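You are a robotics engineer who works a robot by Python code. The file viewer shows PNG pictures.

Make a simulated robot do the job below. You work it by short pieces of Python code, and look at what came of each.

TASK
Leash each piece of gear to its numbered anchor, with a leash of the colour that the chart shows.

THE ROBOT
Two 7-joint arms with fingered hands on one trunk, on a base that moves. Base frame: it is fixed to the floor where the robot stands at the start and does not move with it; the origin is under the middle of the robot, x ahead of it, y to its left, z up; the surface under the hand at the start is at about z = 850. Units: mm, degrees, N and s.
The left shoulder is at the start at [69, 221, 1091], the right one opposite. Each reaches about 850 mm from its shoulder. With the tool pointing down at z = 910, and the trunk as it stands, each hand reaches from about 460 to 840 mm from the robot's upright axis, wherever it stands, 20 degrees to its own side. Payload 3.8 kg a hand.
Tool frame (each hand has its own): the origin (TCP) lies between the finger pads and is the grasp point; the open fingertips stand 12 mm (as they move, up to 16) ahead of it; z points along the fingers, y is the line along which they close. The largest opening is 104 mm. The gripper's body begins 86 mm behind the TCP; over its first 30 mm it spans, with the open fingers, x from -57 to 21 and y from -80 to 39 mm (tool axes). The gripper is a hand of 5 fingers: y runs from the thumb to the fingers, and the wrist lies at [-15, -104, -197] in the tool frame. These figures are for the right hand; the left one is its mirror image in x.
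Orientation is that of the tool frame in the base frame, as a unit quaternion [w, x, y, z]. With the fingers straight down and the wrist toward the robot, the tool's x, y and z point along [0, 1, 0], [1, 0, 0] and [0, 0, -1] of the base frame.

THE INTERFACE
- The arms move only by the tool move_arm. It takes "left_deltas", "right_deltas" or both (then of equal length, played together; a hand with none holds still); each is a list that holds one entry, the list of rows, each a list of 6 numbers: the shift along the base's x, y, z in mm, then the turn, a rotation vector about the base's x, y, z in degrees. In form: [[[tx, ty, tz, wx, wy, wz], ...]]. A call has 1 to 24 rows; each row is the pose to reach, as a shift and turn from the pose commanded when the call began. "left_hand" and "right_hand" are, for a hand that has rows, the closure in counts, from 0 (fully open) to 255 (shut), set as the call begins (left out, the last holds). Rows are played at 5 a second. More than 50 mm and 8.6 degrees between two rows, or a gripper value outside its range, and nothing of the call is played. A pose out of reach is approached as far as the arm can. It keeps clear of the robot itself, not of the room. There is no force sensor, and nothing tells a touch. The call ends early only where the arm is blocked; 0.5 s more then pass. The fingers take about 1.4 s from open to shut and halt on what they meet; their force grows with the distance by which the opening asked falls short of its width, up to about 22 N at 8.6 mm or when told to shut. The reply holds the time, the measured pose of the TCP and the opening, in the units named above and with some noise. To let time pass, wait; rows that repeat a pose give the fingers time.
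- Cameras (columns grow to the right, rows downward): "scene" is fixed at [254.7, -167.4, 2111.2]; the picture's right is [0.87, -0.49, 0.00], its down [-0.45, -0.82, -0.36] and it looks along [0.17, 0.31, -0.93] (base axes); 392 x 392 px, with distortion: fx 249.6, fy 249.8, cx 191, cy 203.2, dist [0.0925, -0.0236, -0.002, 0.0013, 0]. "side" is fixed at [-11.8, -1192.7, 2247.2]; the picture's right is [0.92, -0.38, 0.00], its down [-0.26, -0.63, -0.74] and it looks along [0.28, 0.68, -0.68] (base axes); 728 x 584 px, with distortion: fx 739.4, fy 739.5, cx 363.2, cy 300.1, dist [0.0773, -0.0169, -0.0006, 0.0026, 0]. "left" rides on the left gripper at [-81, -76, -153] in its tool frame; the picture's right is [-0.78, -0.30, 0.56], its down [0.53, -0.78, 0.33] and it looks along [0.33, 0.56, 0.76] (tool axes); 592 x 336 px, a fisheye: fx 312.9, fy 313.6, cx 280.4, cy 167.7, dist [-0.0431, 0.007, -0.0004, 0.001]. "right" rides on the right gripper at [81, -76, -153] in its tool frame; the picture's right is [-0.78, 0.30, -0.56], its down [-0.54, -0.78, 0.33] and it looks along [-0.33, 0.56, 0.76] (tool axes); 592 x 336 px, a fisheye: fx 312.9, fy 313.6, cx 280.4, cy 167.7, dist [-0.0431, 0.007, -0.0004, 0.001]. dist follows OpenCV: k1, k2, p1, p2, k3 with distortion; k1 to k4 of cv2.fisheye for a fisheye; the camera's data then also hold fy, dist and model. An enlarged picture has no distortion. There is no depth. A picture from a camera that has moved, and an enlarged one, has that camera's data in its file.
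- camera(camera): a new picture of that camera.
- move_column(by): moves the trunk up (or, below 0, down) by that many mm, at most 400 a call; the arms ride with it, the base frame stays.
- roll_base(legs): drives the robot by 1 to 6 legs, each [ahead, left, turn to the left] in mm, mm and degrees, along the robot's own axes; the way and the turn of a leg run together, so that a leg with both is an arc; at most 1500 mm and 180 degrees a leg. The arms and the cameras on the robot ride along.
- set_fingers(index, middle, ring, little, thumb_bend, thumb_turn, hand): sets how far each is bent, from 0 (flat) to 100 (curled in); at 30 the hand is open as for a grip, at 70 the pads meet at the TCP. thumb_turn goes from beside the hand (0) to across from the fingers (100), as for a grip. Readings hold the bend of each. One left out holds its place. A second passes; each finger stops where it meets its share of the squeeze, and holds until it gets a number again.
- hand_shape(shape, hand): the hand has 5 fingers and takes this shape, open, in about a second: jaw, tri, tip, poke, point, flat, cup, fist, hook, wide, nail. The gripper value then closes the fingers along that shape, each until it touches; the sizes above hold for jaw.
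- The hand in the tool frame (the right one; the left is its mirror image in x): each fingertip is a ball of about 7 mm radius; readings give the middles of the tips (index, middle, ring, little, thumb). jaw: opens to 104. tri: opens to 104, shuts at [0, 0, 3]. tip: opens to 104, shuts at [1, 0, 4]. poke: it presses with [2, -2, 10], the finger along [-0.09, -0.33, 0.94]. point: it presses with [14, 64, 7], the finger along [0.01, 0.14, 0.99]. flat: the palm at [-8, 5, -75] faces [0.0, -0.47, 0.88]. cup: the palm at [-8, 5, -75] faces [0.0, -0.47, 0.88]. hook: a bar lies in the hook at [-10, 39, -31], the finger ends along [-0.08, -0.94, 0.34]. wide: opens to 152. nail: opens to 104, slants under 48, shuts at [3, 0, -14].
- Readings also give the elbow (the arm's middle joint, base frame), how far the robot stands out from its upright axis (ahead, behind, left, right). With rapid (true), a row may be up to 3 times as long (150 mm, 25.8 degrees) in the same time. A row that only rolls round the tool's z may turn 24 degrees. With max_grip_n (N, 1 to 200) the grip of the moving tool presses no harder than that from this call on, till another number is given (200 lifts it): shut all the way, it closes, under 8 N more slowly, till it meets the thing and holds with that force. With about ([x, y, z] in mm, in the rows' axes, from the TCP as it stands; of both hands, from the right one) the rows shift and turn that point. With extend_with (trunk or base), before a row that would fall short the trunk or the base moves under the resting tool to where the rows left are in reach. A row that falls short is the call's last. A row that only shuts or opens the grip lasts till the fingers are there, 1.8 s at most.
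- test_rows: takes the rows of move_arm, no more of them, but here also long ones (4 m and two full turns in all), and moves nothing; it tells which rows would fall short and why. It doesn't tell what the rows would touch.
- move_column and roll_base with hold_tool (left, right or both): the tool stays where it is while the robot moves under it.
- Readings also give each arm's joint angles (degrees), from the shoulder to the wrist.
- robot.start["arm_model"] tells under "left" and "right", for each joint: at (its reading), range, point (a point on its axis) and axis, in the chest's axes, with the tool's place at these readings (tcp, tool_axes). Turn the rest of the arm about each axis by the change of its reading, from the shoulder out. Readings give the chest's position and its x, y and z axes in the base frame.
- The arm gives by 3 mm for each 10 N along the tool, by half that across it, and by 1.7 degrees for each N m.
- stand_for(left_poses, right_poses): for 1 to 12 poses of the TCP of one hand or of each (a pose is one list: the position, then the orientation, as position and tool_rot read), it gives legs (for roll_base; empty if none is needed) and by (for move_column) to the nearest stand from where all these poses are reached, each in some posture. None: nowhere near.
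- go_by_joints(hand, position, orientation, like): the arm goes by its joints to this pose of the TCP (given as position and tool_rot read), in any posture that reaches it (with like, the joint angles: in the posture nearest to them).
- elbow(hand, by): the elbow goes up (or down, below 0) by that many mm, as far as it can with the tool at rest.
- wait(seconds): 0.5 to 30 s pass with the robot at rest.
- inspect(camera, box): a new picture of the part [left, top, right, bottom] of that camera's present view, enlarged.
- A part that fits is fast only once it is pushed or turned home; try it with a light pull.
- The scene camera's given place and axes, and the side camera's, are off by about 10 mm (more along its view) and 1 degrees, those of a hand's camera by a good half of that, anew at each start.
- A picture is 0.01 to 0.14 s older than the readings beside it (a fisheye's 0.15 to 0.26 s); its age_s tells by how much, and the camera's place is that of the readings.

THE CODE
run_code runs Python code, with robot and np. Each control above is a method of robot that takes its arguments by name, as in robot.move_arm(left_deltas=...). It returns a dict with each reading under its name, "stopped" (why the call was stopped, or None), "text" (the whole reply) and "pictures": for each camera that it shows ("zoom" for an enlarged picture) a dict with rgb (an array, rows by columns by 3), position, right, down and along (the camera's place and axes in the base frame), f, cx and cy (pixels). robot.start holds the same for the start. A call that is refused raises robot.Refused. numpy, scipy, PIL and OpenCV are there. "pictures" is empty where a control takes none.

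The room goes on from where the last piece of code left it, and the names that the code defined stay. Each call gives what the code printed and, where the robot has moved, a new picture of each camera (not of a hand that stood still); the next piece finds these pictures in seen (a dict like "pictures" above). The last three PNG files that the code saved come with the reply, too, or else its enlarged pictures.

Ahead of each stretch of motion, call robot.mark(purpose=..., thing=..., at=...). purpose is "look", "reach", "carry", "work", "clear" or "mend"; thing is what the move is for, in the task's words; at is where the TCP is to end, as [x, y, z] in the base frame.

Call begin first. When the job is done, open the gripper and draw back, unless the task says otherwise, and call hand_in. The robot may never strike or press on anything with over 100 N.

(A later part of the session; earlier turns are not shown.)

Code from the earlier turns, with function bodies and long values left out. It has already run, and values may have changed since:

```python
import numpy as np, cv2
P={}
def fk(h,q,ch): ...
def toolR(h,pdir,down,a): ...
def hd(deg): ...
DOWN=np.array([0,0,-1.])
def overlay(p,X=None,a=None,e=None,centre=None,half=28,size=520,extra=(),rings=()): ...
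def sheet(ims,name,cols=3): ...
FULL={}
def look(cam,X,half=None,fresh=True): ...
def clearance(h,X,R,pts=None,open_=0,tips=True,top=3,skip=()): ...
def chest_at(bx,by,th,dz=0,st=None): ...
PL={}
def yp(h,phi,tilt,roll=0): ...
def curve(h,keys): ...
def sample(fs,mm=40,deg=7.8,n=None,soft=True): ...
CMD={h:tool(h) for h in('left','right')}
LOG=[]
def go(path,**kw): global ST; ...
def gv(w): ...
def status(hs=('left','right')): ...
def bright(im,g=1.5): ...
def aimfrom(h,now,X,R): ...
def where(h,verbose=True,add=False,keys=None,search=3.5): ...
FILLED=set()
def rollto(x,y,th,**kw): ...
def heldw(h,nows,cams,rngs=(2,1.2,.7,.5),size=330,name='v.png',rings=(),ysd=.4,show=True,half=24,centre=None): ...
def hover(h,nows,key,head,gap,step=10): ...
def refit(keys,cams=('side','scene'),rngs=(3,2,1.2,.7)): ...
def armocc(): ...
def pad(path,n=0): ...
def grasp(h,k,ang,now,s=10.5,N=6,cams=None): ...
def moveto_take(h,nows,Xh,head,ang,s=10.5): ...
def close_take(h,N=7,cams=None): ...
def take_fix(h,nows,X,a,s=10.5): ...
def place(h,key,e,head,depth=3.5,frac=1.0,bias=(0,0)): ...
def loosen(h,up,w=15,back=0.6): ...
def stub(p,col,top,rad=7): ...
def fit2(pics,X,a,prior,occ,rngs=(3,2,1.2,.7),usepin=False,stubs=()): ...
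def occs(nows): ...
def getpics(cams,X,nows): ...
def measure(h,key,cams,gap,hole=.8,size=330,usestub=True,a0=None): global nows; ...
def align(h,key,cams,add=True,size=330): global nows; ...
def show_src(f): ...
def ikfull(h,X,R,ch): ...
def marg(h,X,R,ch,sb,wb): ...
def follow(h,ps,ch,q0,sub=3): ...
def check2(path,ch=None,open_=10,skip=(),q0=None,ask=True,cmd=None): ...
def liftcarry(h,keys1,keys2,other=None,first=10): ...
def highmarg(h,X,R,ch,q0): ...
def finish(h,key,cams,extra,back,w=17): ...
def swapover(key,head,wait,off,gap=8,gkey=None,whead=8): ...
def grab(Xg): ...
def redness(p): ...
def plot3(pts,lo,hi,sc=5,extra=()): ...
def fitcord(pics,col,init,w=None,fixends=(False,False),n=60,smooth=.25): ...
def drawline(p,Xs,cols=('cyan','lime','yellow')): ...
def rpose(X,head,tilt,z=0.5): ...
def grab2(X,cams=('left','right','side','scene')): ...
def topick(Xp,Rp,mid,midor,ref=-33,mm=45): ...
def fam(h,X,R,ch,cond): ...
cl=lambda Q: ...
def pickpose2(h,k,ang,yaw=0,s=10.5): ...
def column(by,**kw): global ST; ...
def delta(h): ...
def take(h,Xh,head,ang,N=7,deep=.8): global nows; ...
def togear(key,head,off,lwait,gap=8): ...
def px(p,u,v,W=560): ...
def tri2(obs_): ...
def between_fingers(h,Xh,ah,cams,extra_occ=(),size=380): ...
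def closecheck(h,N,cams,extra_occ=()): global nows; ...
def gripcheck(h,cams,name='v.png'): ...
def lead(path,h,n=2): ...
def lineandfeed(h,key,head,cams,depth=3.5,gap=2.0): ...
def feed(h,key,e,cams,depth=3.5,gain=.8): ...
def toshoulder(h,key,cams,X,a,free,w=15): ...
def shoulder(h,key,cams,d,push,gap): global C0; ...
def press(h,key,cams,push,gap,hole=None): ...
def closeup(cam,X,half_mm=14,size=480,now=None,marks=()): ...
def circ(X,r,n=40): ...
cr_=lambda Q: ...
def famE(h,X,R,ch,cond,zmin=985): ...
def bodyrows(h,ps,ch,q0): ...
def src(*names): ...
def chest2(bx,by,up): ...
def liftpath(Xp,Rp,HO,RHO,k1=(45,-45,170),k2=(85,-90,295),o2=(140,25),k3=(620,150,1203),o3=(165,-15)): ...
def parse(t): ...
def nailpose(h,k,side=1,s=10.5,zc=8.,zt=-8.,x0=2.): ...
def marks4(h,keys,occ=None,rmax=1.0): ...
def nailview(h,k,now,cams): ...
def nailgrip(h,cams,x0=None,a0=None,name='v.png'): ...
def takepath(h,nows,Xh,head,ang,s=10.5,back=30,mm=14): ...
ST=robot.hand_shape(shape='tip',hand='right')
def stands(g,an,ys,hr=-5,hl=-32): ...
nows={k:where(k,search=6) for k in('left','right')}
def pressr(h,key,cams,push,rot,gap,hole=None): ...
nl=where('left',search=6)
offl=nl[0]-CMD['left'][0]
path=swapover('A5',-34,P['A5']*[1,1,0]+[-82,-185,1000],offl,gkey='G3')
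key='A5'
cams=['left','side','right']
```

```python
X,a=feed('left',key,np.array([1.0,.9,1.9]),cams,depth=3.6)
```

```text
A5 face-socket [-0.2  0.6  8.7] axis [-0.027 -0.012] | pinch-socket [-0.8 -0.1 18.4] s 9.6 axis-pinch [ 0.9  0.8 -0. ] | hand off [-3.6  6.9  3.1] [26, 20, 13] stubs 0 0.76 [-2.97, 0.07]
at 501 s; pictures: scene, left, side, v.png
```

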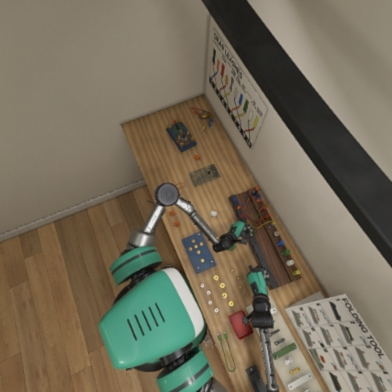

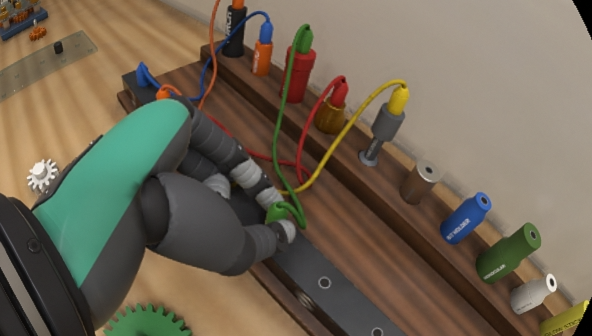

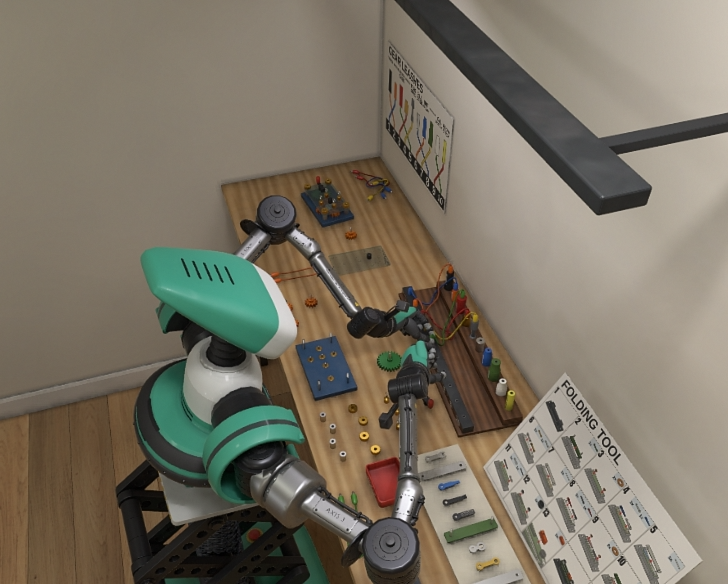

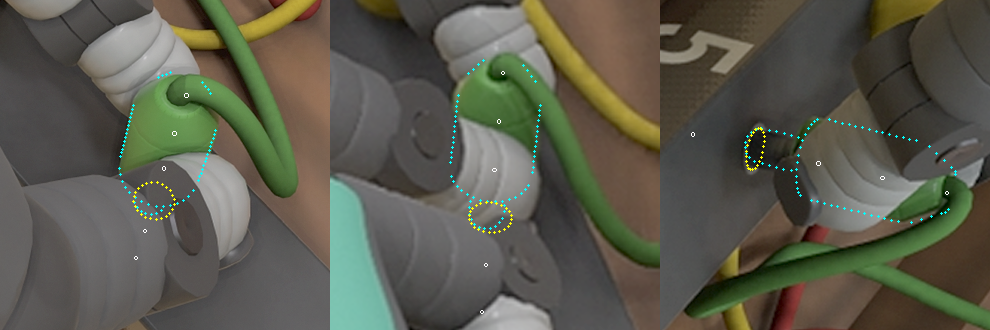

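```python
ims=[closeup('right',P[key]+[0,0,5],half_mm=14,size=600,now=nows['right'],marks=[(circ(P[key],3.1),'yellow'),(circ(P[key]+[0,0,8],6),'cyan')]),closeup('side',P[key]+[0,0,12],half_mm=20,size=600,marks=[(circ(P[key]+[0,0,8+16],6),'cyan'),(circ(P[key]+[0,0,8+21],3),'cyan')])]; sheet(ims,'a.png',2)
```

```text
at 501 s; pictures: a.png
```

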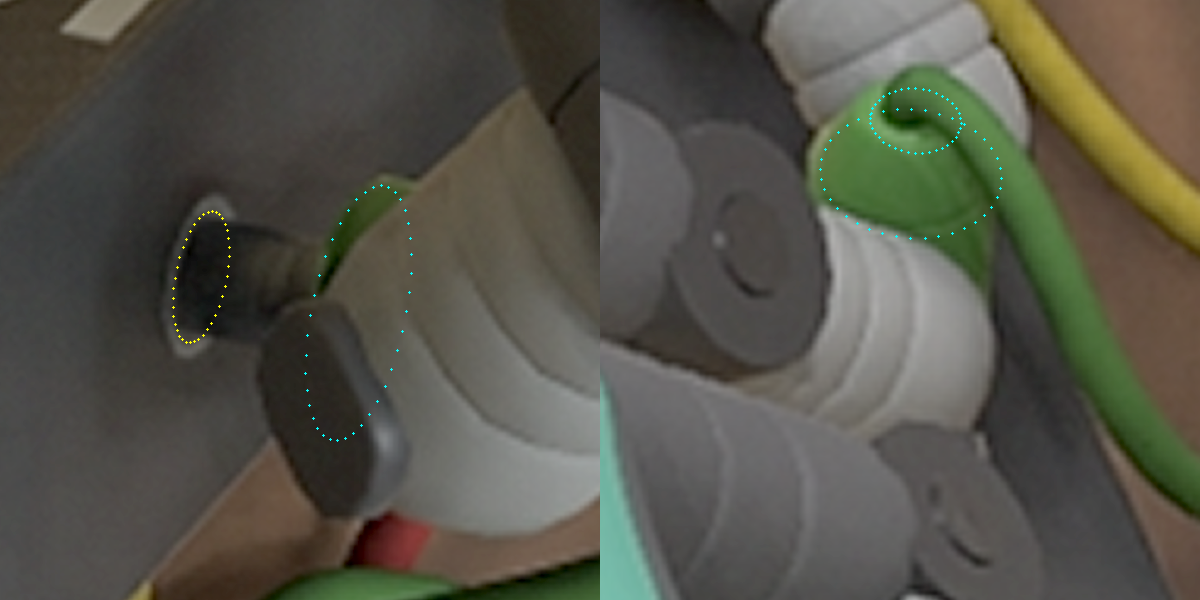

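```python
X=np.r_[X[:2],P[key][2]+8.0]
X,a=toshoulder('left',key,cams,X,a,(-3.2,6.2,1.2))
```

```text
up [ 0.4  0.8 12.7]
A5 face-socket [0.2 0.9 7.2] axis [ 0.027 -0.049] | pinch-socket [-0.5  0.8 31.1] s 23.9 axis-pinch [ 0.   1.2 -0.1] | hand off [-3.7  7.   2.3] [18, 17, 35] stubs 0 0.66 [1.12, -0.01]
at 504 s; pictures: scene, left, side, v.png
```

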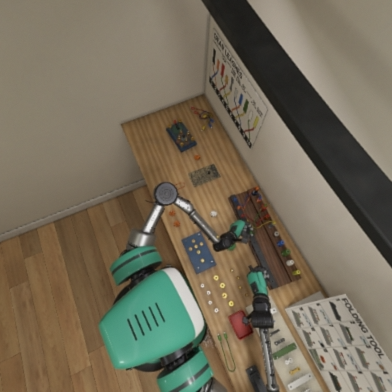

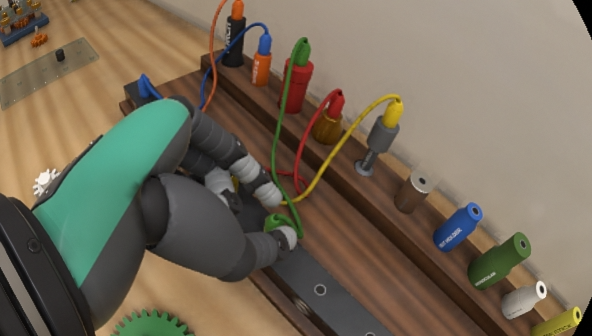

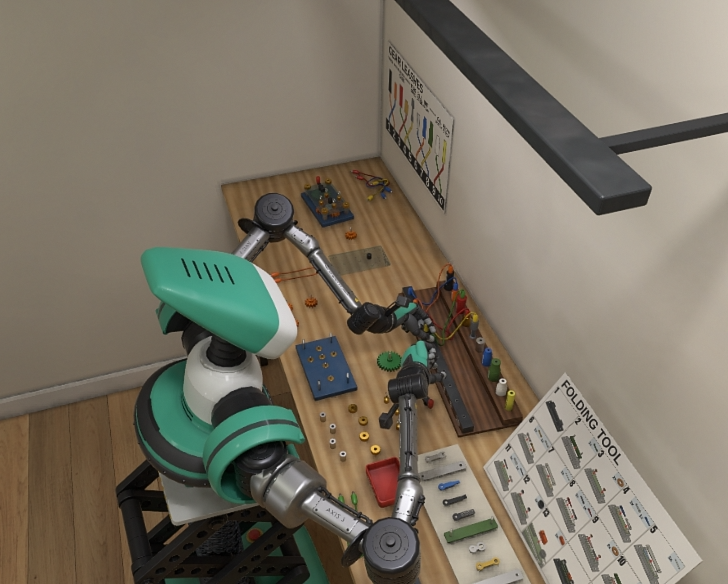

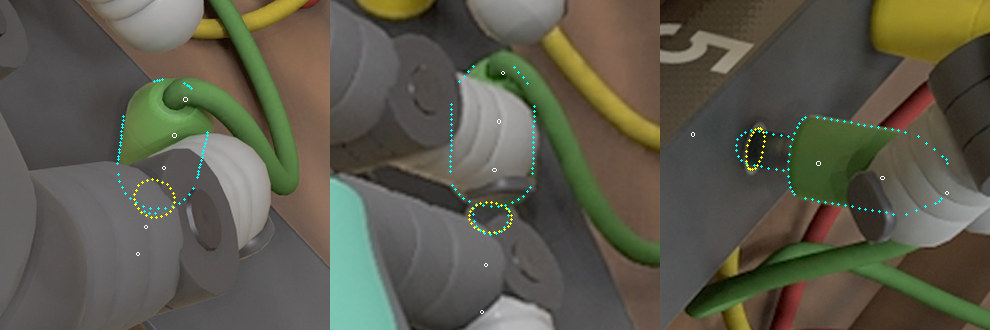

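```python
X,a=shoulder('left',key,cams,(0,0,-1.6),(.2,-.5,-3),7)
```

```text
[[-0.9, 6.4, 4.3], [0.3, -7.5, 3.5]] 0.6
A5 face-socket [1.1 1.6 4.9] axis [-0.024 -0.049] | pinch-socket [-0.4  0.1 28.2] s 23.1 axis-pinch [ 2.   2.6 -0.2] | hand off [-3.8  6.9  4. ] [1, 9, 39] stubs 0 0.72 [0.03, -0.0]
[[-0.5, 5.4, 4.0], [-0.3, -7.2, 3.7]] 0.0 [ 0.2 -0.5 -3. ]
at 508 s; pictures: scene, left, side, v.png
```

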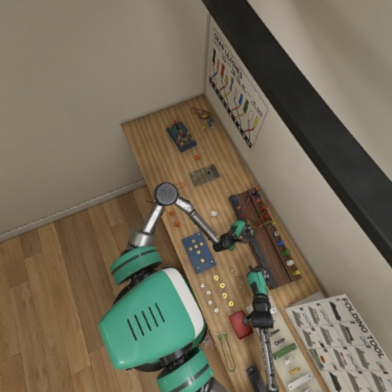

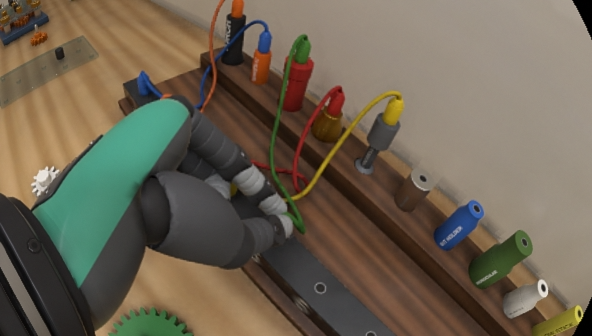

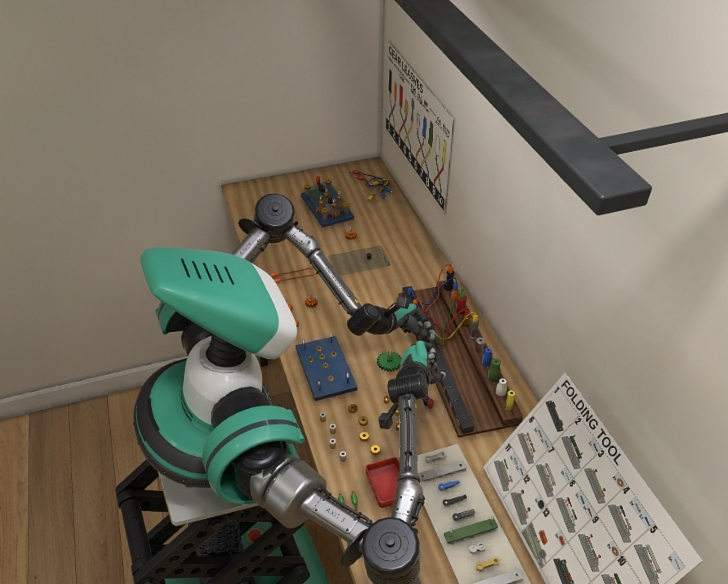

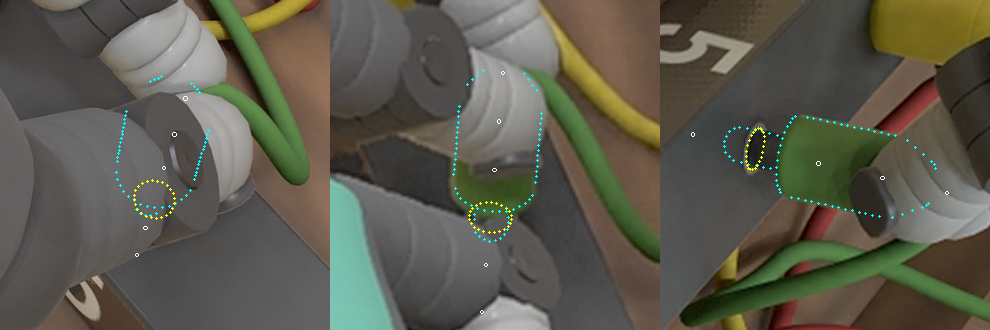

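```python
X,a=pressr('left',key,cams,(.2,-.3,-5.5),(0,0,0),1.5)
```

```text
A5 face-socket [1.3 1.6 3.1] axis [-0.033 -0.046] | pinch-socket [-0.7 -0.  26. ] s 22.8 axis-pinch [ 2.7  2.7 -0.2] | hand off [-4.3  7.   7.3] [1, 11, 39] stubs 0 0.75 [-0.56, 0.0]
[[-0.5, 5.4, 4.0], [-0.3, -7.2, 3.7]] 0.0 [ 0.4 -0.8 -8.5]
at 511 s; pictures: scene, side, v.png
```

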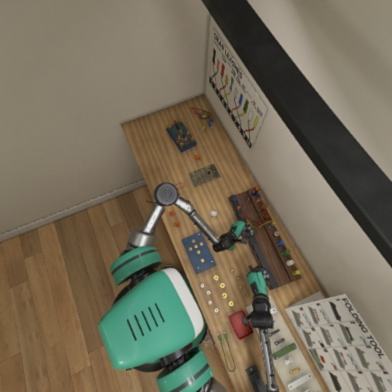

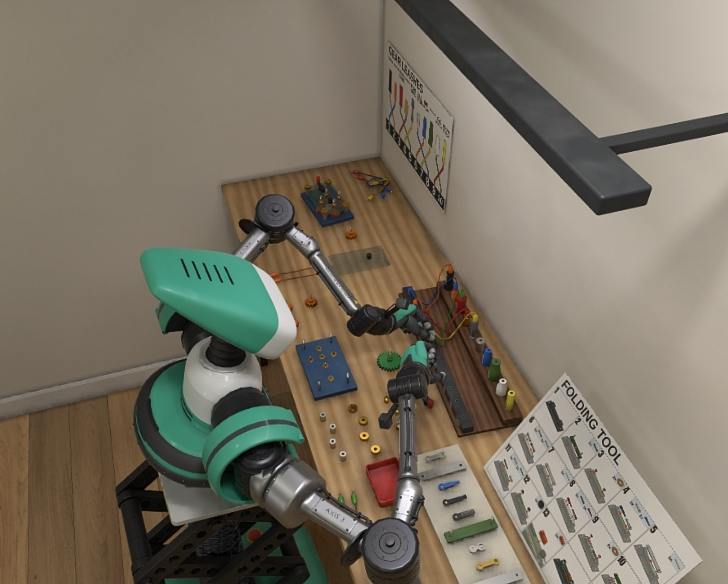

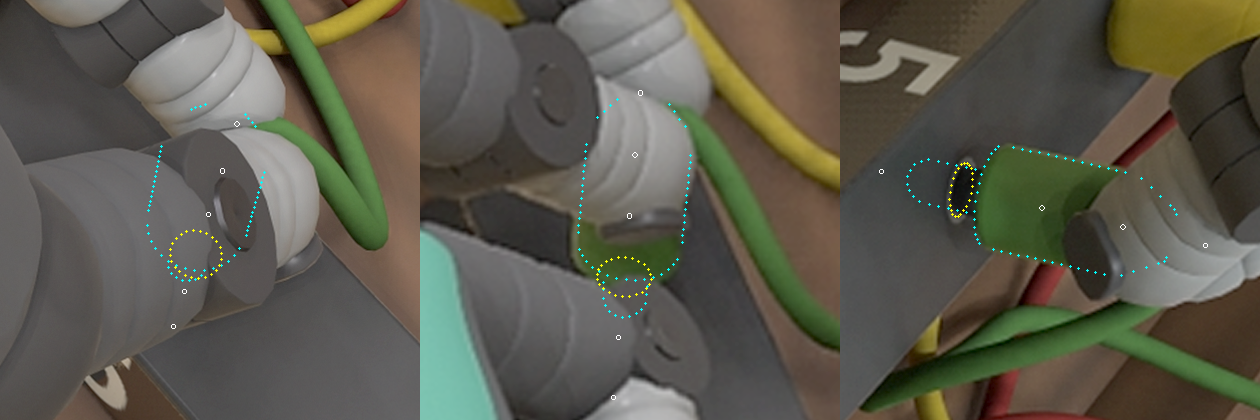

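```python
X,a=pressr('left',key,cams,(.2,-.6,-4.2),(0,0,0),.8)
```

```text
A5 face-socket [ 0.5  0.3 -0.2] axis [-0.033  0.015] | pinch-socket [ 0.4 -0.6 21.7] s 21.9 axis-pinch [ 0.8  0.5 -0. ] | hand off [-3.4  7.   7.2] [0, 3, 37] stubs 0 0.6 [-0.0, 0.0]
[[-0.5, 5.4, 4.0], [-0.3, -7.2, 3.7]] 0.0 [  0.6  -1.4 -12.7]
at 512 s; pictures: scene, left, side, v.png
```

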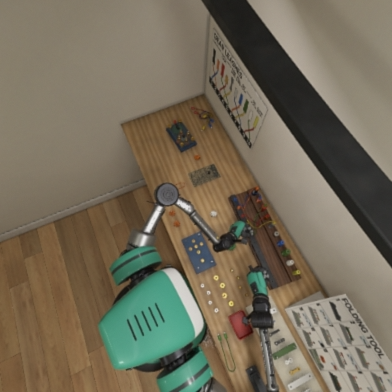

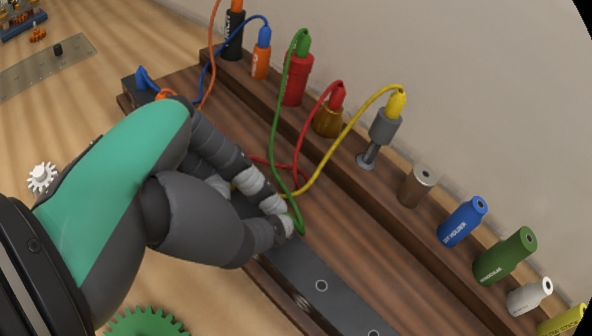

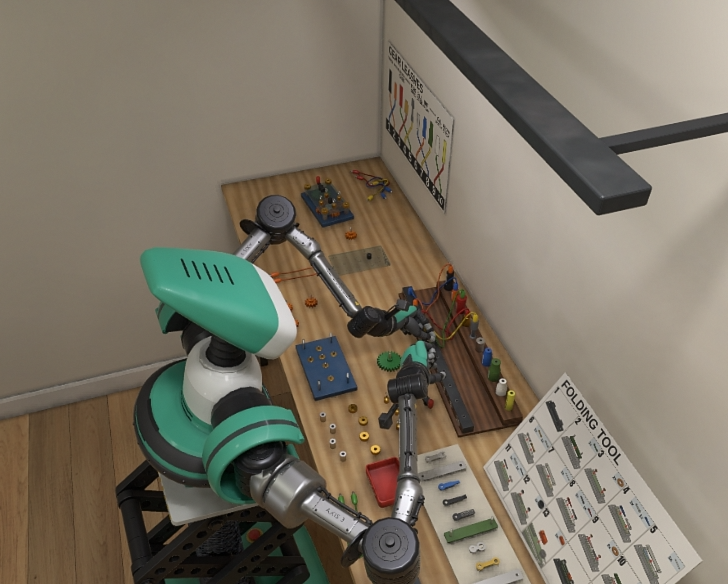

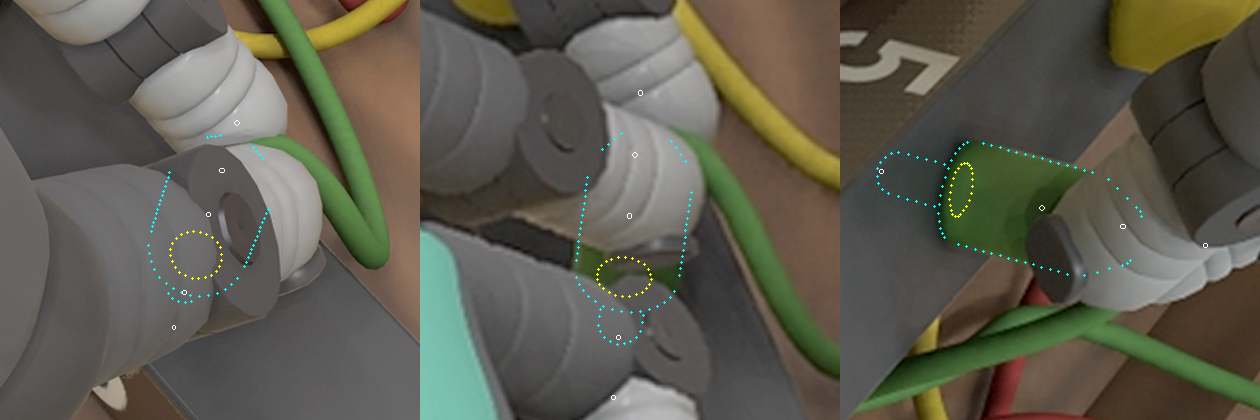

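```python
X,a=finish('left',key,cams,1.2,np.array([0,0,7.]),w=17)
for c in ('side','scene'): FULL[c]=dict(robot.camera(camera=c)['pictures'][c],cam=c)
print(FILLED); status()
ims=[bright(overlay(look(c,PL[k][0]-6*PL[k][1]),*PL[k],half=40,size=300)) for k in('O2a','O2b','N2a','N2b') for c in('side','scene')]; sheet(ims,'a.png',4)
```

```text
A5 face-socket [0.2 0.1 0.8] axis [0.018 0.015] | pinch-socket [ 0.4 -1.  23.6] s 22.9 axis-pinch [-0.6  0.7 -0. ] | hand off [-3.4  6.6  2.1] [23, 5, 30] stubs 0 0.73 [-3.05, 0.01]
{'G2', 'A5', 'G4', 'G3', 'A3', 'G5', 'G1', 'A2', 'A1', 'A4'}
left cmd [665.7 -51.8 903. ] read off [-3.8  5.7  3. ] [-0.2  0.6 -0.6] cam off [-3.1  7.4  1.4] [-0.2  0.6 -0.6] w 19.9 q [-56, 142, 55, 118, 35, -72, 168] elbow [359, 226, 1168]
right cmd [ 582.3 -229.9 1000. ] read off [-3.4  2.2  2. ] [-0.7 -0.1 -0.6] cam off [-2.9  3.6  2.6] [-0.7  0.  -0.5] w 20.1 q [100, 66, -81, 131, 72, -38, -42] elbow [281, -630, 1096]
at 514 s; pictures: scene, left, side, v.png, a.png
```

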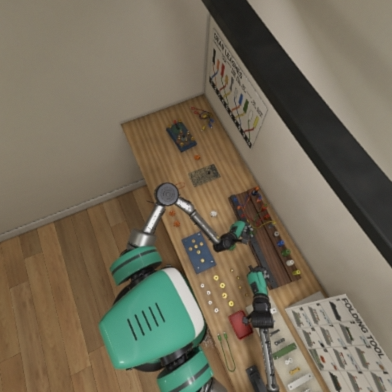

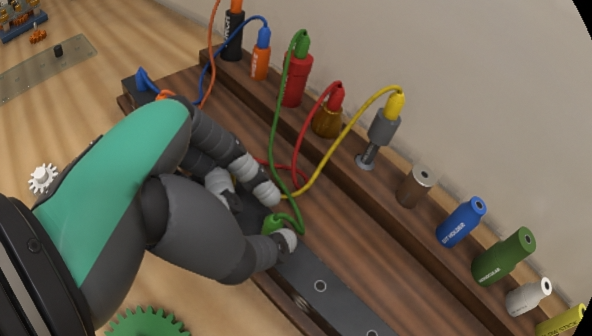

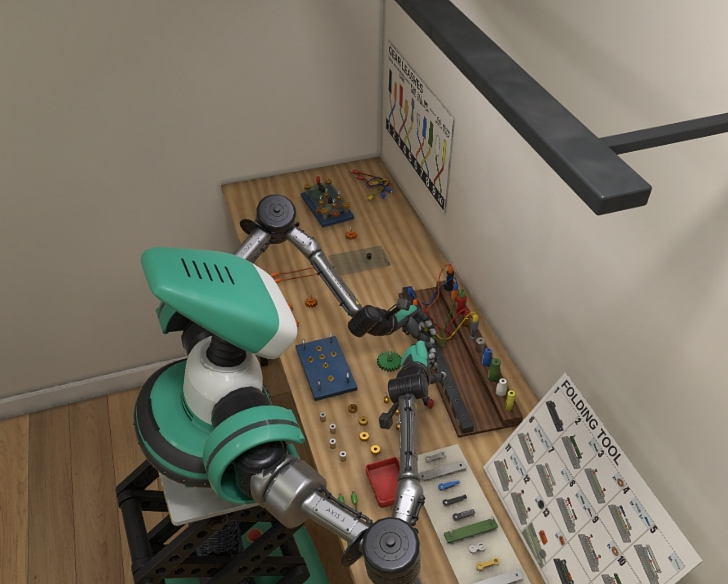

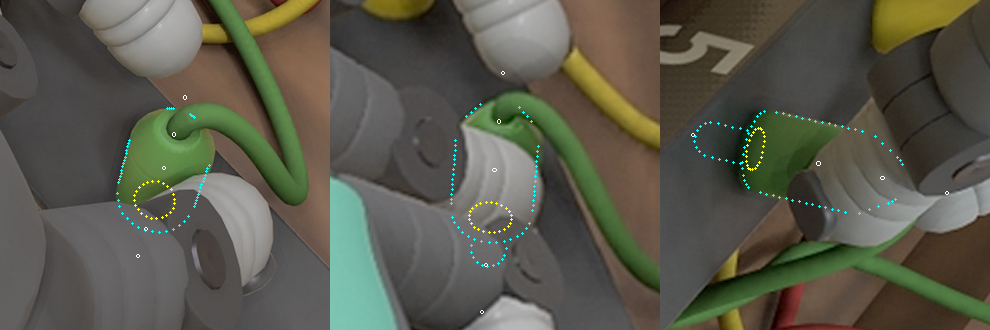

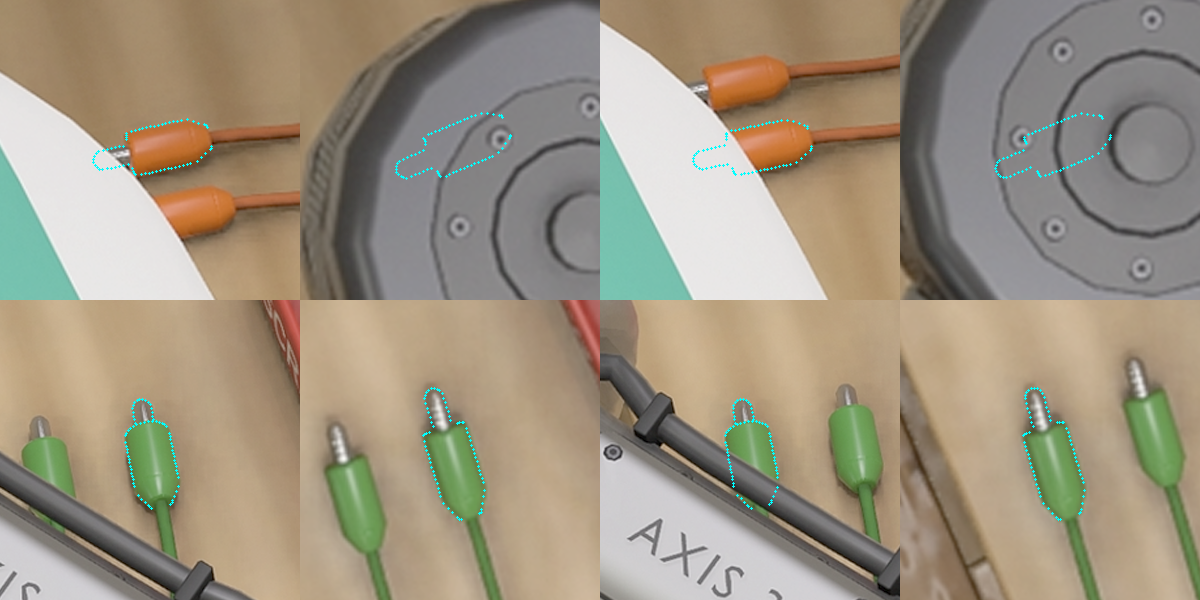

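```python
COL='orange'
stands('G7','A6',(-200,-230,-260),hl=-34,hr=-5)
anyq=lambda Q:np.ones(len(Q),bool)
for by in(-162,-230):
    ch=chest_at(71+.072*by,by,0)
    X,R=nailpose('left','O2a',side=-1,zc=7.5,zt=-14.6,x0=2.8,s=9.5); print(by,X.round(),famE('left',X,R,ch,cl),famE('left',X,R,ch,anyq))
    for t in ((440,390,1160,-10,5),(520,200,1220,-30,20),(610,by+95,1232,-45,27)):
        print('   ',t,famE('left',np.array(t[:3],float),yp('left',*t[3:]),ch,cl))
    Xl=np.array([615,by+90,985.])
    print('   R low',famE('right',Xl,toolR('right',DOWN,hd(8),54),ch,cr_),'R top',famE('right',Xl+[0,0,240],toolR('right',DOWN,hd(15),54),ch,cr_))
    print('   L low 68',famE('left',Xl+[10,0,0],yp('left',-60,68),ch,cl),'L low 45',famE('left',Xl+[10,0,0],yp('left',-60,45),ch,cl))
```

```text
-200 (48, [98, 25, -89, 84, 50, -33, -23], [400, -515, 1078], 239) (3, [-60, 141, 58, 118, 33, -74, 169], [360, 189, 1156], 202)
-230 (43, [98, 20, -89, 80, 49, -34, -22], [406, -519, 1078], 228) (5, [-58, 136, 56, 120, 32, -71, 167], [341, 180, 1157], 212)
-260 (37, [98, 14, -89, 75, 48, -34, -21], [409, -521, 1078], 216) (7, [-56, 131, 53, 121, 30, -68, 165], [321, 170, 1158], 224)
-162 [383. 395. 842.] (16, [-50, 62, 59, 127, 40, -98, 95], [35, 334, 1028], 273) (17, [59, 115, -68, 127, -124, 77, -67], [63, 340, 1169], 299)
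    (440, 390, 1160, -10, 5) (-7, [18, 96, 35, 102, 62, -122, 75], [145, 352, 1143], 281)
    (520, 200, 1220, -30, 20) (22, [16, 122, 33, 107, 97, -93, 93], [137, 302, 1266], 151)
    (610, -67, 1232, -45, 27) (0, [-36, 147, 90, 92, 84, -98, 109], [320, 198, 1270], 112)
   R low (32, [125, 30, -111, 112, 49, -26, 0], [376, -499, 1192], 176) R top (48, [121, 25, -70, 90, 94, -57, -51], [384, -478, 1194], 152)
   L low 68 (2, [-64, 116, 65, 130, 9, -42, 167], [276, 314, 1121], 209) L low 45 (19, [-47, 126, 60, 125, 46, -51, 138], [298, 285, 1183], 201)
-230 [383. 395. 842.] (23, [-43, 61, 57, 115, 38, -92, 83], [34, 263, 1013], 270) (29, [107, 113, -103, 115, -133, 84, -87], [35, 275, 1080], 284)
    (440, 390, 1160, -10, 5) (0, [17, 95, 36, 91, 56, -115, 64], [142, 285, 1139], 309)
    (520, 200, 1220, -30, 20) (22, [18, 115, 30, 101, 91, -93, 83], [131, 253, 1235], 213)
    (610, -135, 1232, -45, 27) (0, [-36, 147, 90, 91, 83, -97, 108], [316, 128, 1270], 115)
   R low (33, [93, 32, -78, 111, 52, -46, -28], [384, -575, 1062], 205) R top (48, [121, 25, -70, 89, 94, -57, -52], [380, -544, 1195], 154)
   L low 68 (2, [-64, 116, 65, 129, 9, -42, 167], [274, 245, 1121], 213) L low 45 (19, [-42, 128, 55, 124, 47, -48, 140], [294, 209, 1199], 200)
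at 514 s; pictures: none, as the robot has not moved
```

```python
BY=-230; BX=71+.072*BY; b=ST['robot x, y, heading']; dB=np.array([BX-b[0],BY-b[1],0])
X0,R0=CMD['left']
p0=sample({'left':curve('left',[(0,X0,R0,-33),(.4,X0+[-8,5,48],R0),(1,X0+[-40,70,115],(-34,42))])},mm=30); q0=check2(p0,open_=6,skip=('pA5',))
ch=chest_at(BX,BY,0); cmd={'left':(p0['left'][-1][0]+dB,p0['left'][-1][1]),'right':(CMD['right'][0]+dB,CMD['right'][1])}
for t in np.linspace(0,1,3):
    c=chest_at(b[0]+dB[0]*t,b[1]+dB[1]*t,0); print(clearance('right',CMD['right'][0]+dB*t,CMD['right'][1],fk('right',ST['right_joint angles'],c)[2],top=2))
Xn,Rn=nailpose('left','O2a',side=-1,zc=7.5,zt=-14.6,x0=2.8,s=9.5); a=PL['O2a'][1]; pre=Xn+33*a+[0,0,34]
def reachpath(start):
    f=curve('left',[(0,*start,-34),(.35,np.array([520,150,1020.]),(-24,28)),(.75,pre+[25,-35,95],(-8,6)),(1,pre,Rn)])
    return pad(sample({'left':f},mm=42),2)
check2(reachpath(cmd['left']),ch=ch,q0=q0,ask=False,cmd=cmd,open_=20)
```

```text
left 6 rows; margin 6 at 0 err 0.0 step 5 end q [-44, 123, 65, 127, 53, -77, 146] elbow [284.0, 295.0, 1187.0] clear ((18.5, 'pA4', 'ringPIP'), 0) body 168
between arms ((89.1, 'cam', 'ringPIP'), 0)
robot: every row is in reach
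[(110.6, 'crank', 'indextip'), (116.0, 'bar', 'thumbtip')]
[(113.4, 'crank', 'indextip'), (115.6, 'bar', 'thumbtip')]
[(115.2, 'bar', 'thumbtip'), (124.0, 'mat', 'thumbtip')]
left 18 rows; margin 9 at 4 err 0.0 step 7 end q [-48, 56, 68, 120, 41, -95, 78] elbow [7.0, 253.0, 1015.0] clear ((33.9, 'table', 'thumbIP'), 15) body 162
between arms ((192.5, 'thumbIP', 'indexPIP'), 0)
at 514 s; pictures: scene, side
```

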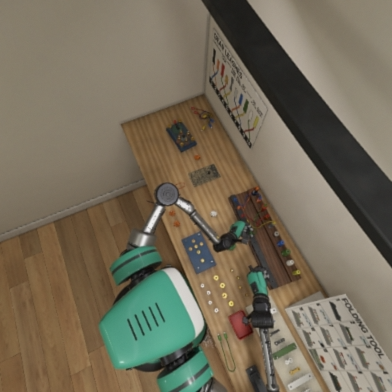

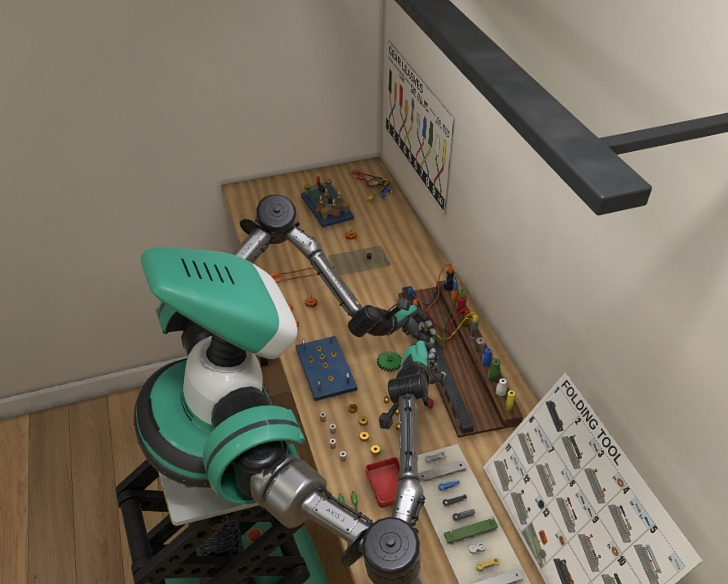

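```python
go(p0)
robot.mark(purpose='reach',thing='orange leash plug',at=Xn.round(1).tolist())
rollto(BX,BY,0)
ST=robot.hand_shape(shape='nail',hand='left'); LOG.append(ST['text'])
for c in ('side','scene'): FULL[c]=dict(robot.camera(camera=c)['pictures'][c],cam=c)
old={k:PL[k] for k in('O2a','O2b')}; refit(['O2a','O2b'])
ims=[bright(overlay(look(c,PL[k][0]-6*PL[k][1]),*PL[k],half=40,size=300)) for k in('O2a','O2b') for c in('side','scene')]; sheet(ims,'a.png',4)
status()
```

```text
base [53.1, -229.0, -0.0] stopped None
O2a [376.6 395.7 855. ] 177.0 [62, 65] 0.43
O2b [373.9 367.9 855.1] 175.8 [61, 58] 0.42
left cmd [ 617.7  -53.8 1018. ] read off [-3.   5.7  2.9] [-0.3  0.3 -0.7] cam off [-3.7  7.1  2.4] [-0.1  0.4 -0.6] w 103.2 q [-37, 123, 58, 128, 55, -74, 146] elbow [268, 225, 1200]
right cmd [ 572.2 -301.5 1000. ] read off [-3.   1.1  1.2] [-0.6  0.  -0.7] cam off [-1.2  2.   2.9] [-0.7  0.1 -0.6] w 20.1 q [100, 66, -81, 131, 72, -38, -42] elbow [266, -703, 1095]
at 518 s; pictures: scene, right, left, side, a.png
```

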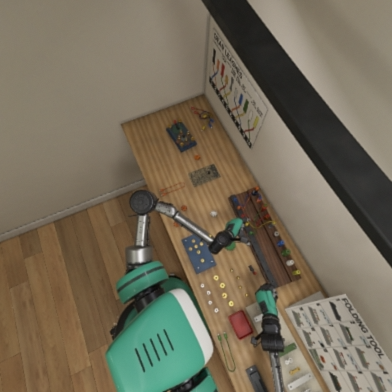

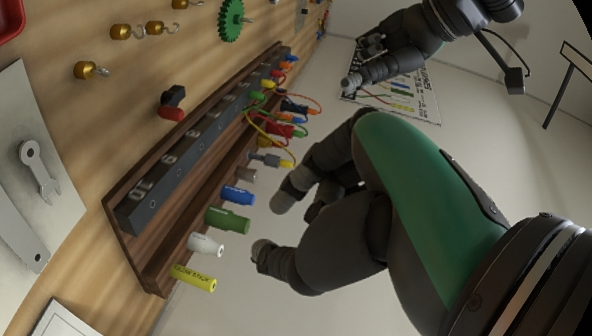

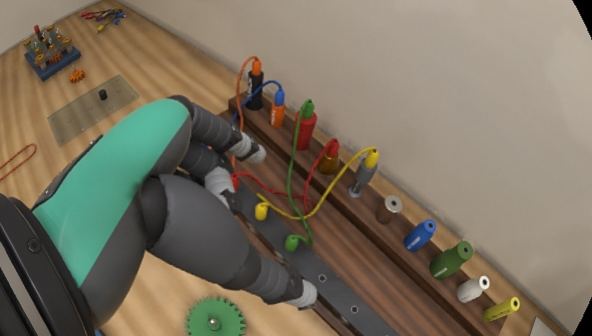

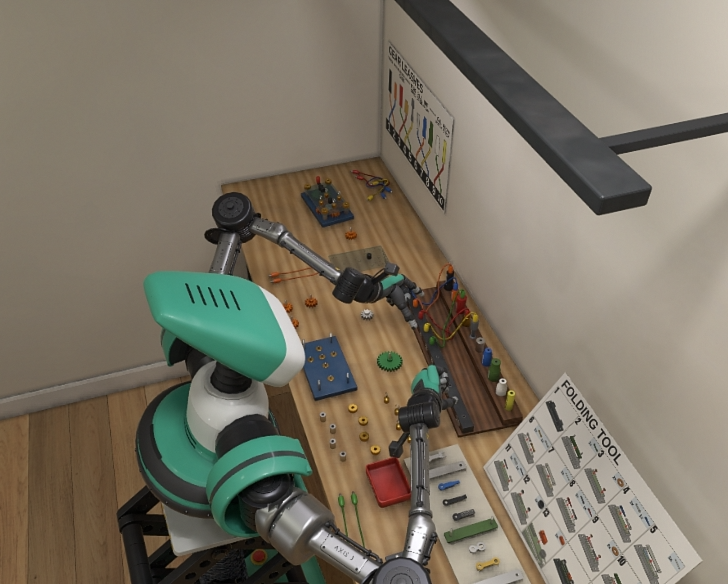

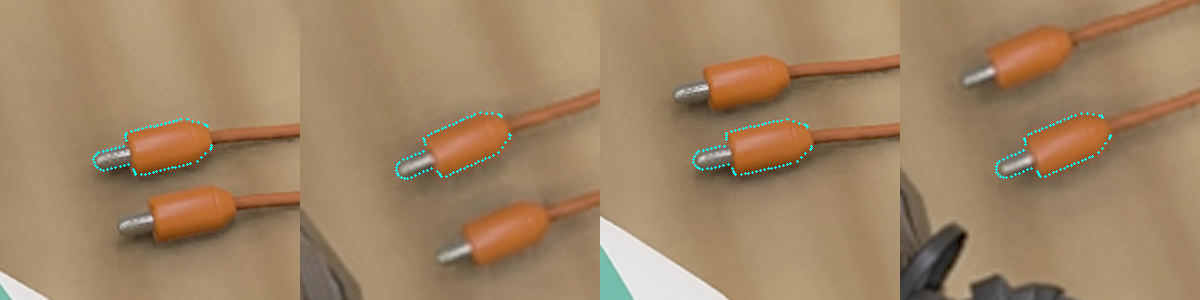

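```python
PL['O2a']=(PL['O2a'][0],hd(176.3))
Xn,Rn=nailpose('left','O2a',side=-1,zc=7.5,zt=-14.6,x0=2.8,s=9.5); a=PL['O2a'][1]; pre=Xn+36*a+[0,0,24]-[-3.3,6.3,2.0]
path=reachpath(CMD['left']); check2(path,open_=20)
go(path,left_hand=gv(24),max_grip_n=5)
now=marks4('left',['O2a','O2b']); nailview('left','O2a',now,['left','side','scene']); status(['left'])
```

```text
left 18 rows; margin 9 at 5 err 0.0 step 7 end q [-48, 56, 66, 120, 39, -95, 80] elbow [5.0, 251.0, 1013.0] clear ((21.9, 'table', 'thumbIP'), 15) body 162
between arms ((192.6, 'thumbIP', 'indexPIP'), 0)
robot: every row is in reach
left located: off command [-3.5  6.3 -0.2] [-0.84  0.44  0.04] | camera place moved by [ 2.16  0.38  0.37 -0.04 -0.13  0.03] | marks 2 [0.31 0.05]
[[-3.3, 18.6, -14.0], [-2.0, -20.0, -15.7]] 24.3 height [28.4 30.7] along [-26.1 -27.4] across [ 18.8 -19.8]
left cmd [350.6 391.3 863.8] read off [-4.1  4.3 -0.1] [-0.9  0.3  0. ] cam off [-5.6  5.9 -0.5] [-0.8  0.6  0. ] w 24.3 q [-36, 52, 60, 119, 35, -98, 73] elbow [15, 239, 982]
at 522 s; pictures: scene, left, side, v.png
```

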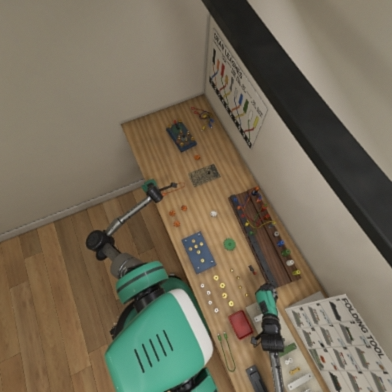

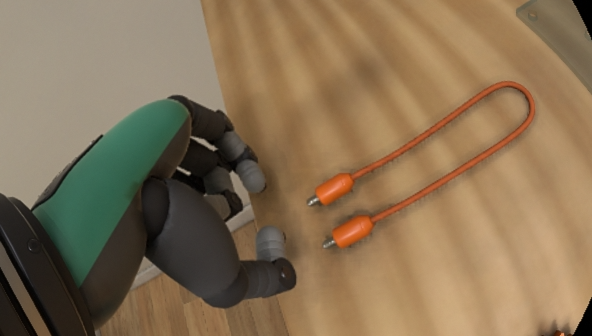

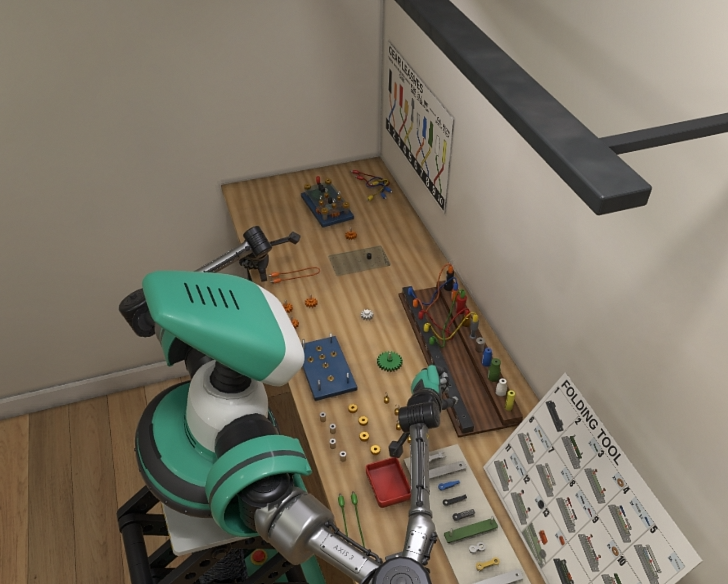

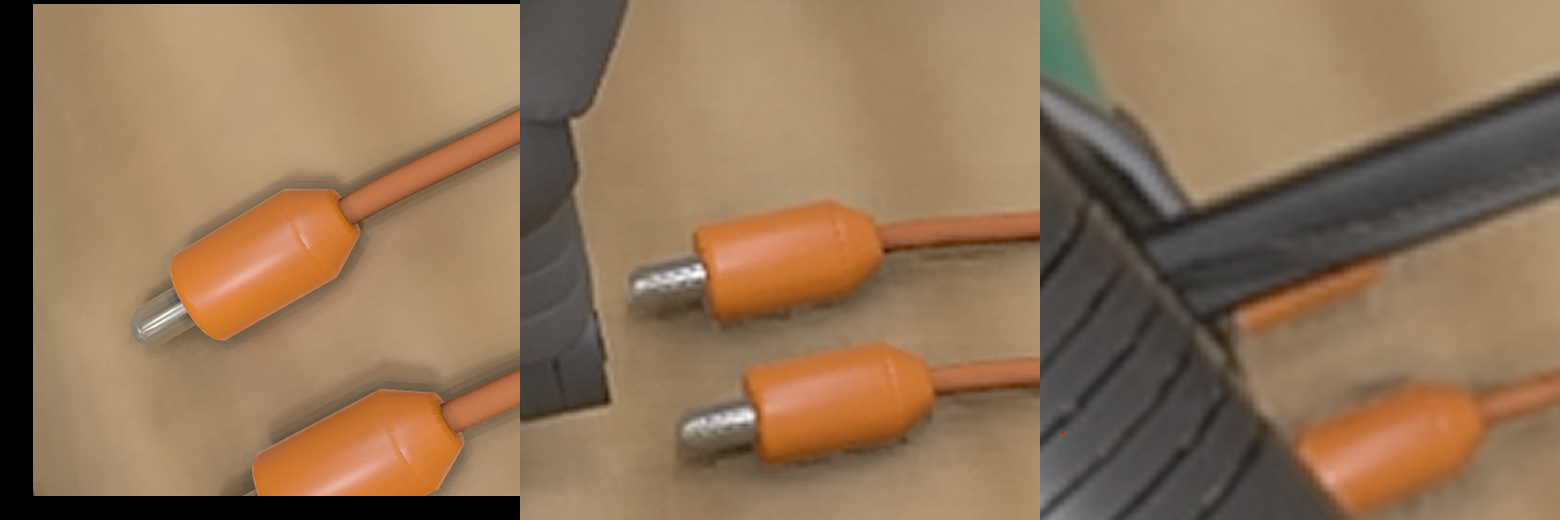

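```python
Xc,Rc=aimfrom('left',now,Xn+[0,0,1.6],Rn); X0=CMD['left'][0]
f=curve('left',[(0,*CMD['left'],-4),(.3,Xc+35.5*a+[0,0,4],Rc),(.42,Xc+31*a,Rc),(1,Xc,Rc)])
go(pad(sample({'left':f},mm=7),2))
now=marks4('left',['O2a']); nailview('left','O2a',now,['left','side','scene']); status(['left'])
```

```text
left located: off command [-3.2  7.3  2.3] [-0.82  0.32 -0.01] | camera place moved by [ 0.56 -1.07  0.5  -0.01  0.01  0.05] | marks 1 [0.14]
[[-3.3, 18.6, -14.0], [-2.0, -20.0, -15.7]] 24.2 height [11.  12.7] along [10.2  8.9] across [ 19.6 -19. ]
left cmd [386.7 388.9 843.6] read off [-3.9  7.1  4.3] [-0.8  0.3  0.1] cam off [-3.7  8.4  1.8] [-0.8  0.3 -0.1] w 24.2 q [-34, 58, 53, 115, 34, -96, 79] elbow [37, 256, 991]
at 524 s; pictures: scene, left, side, v.png
```

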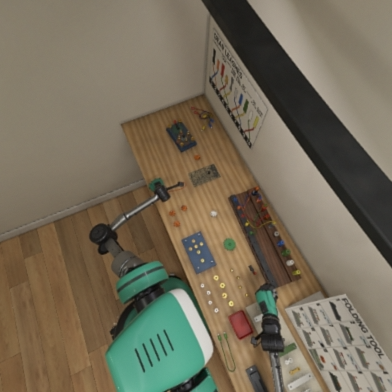

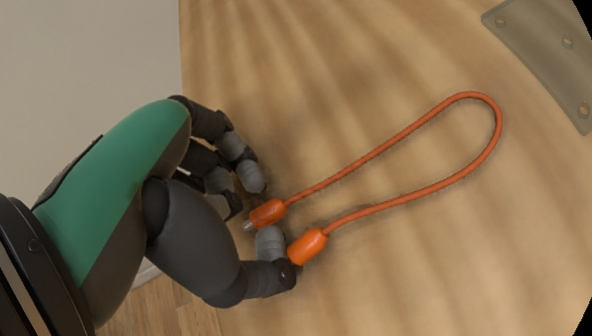

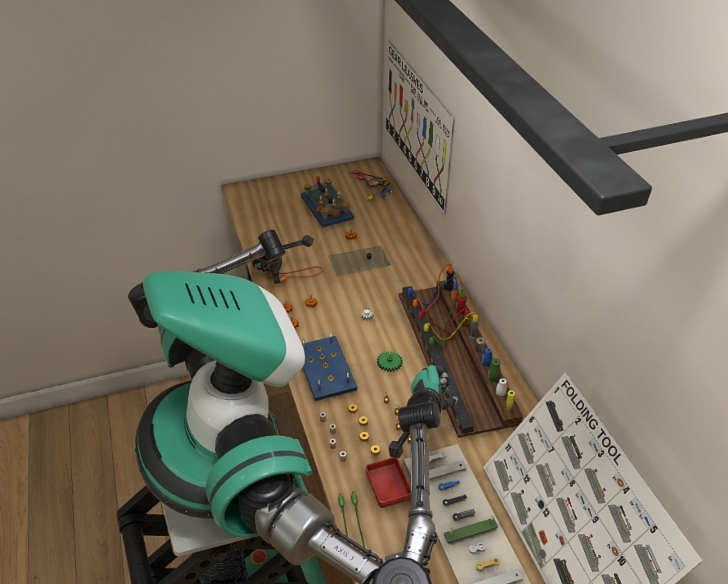

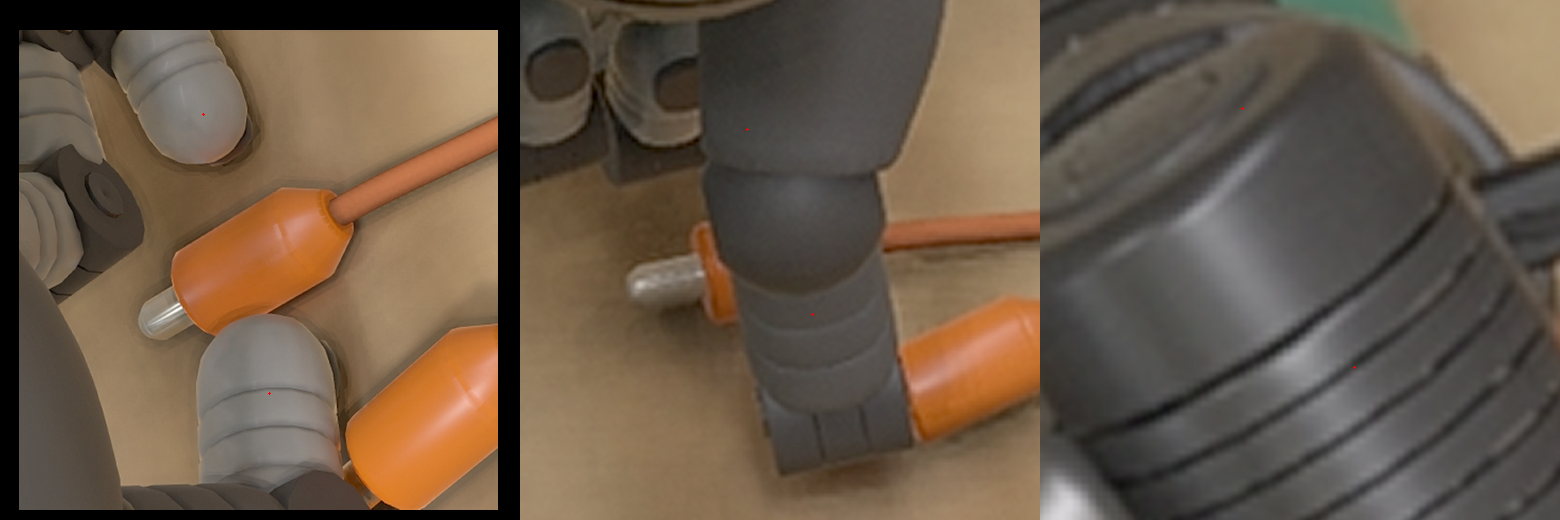

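```python
X0,R0=CMD['left']
ps=[(X0-a*d+[0,0,z],R0) for d,z in((3,0),(8,0),(12.5,0),(13,0),(10,0),(5,-.5),(1,-2),(0,-3.4),(0,-3.4),(0,-3.4))]
go({'left':ps})
now=marks4('left',['O2a']); nailview('left','O2a',now,['left','side']); status(['left'])
```

```text
left located: off command [-3.6  7.4  1.4] [-0.88  0.4   0.04] | camera place moved by [ 0.94  0.42 -0.54  0.02 -0.03  0.02] | marks 1 [0.18]
[[-3.3, 18.6, -14.0], [-2.0, -20.0, -15.7]] 24.3 height [6.7 8.4] along [9.8 8.5] across [ 19.7 -18.9]
left cmd [386.7 388.9 840.2] read off [-5.   7.   1.6] [-0.8  0.3  0.1] cam off [-4.5  7.   2. ] [-0.9  0.4  0. ] w 24.3 q [-35, 58, 53, 115, 34, -95, 80] elbow [36, 254, 988]
at 526 s; pictures: scene, left, side, v.png
```

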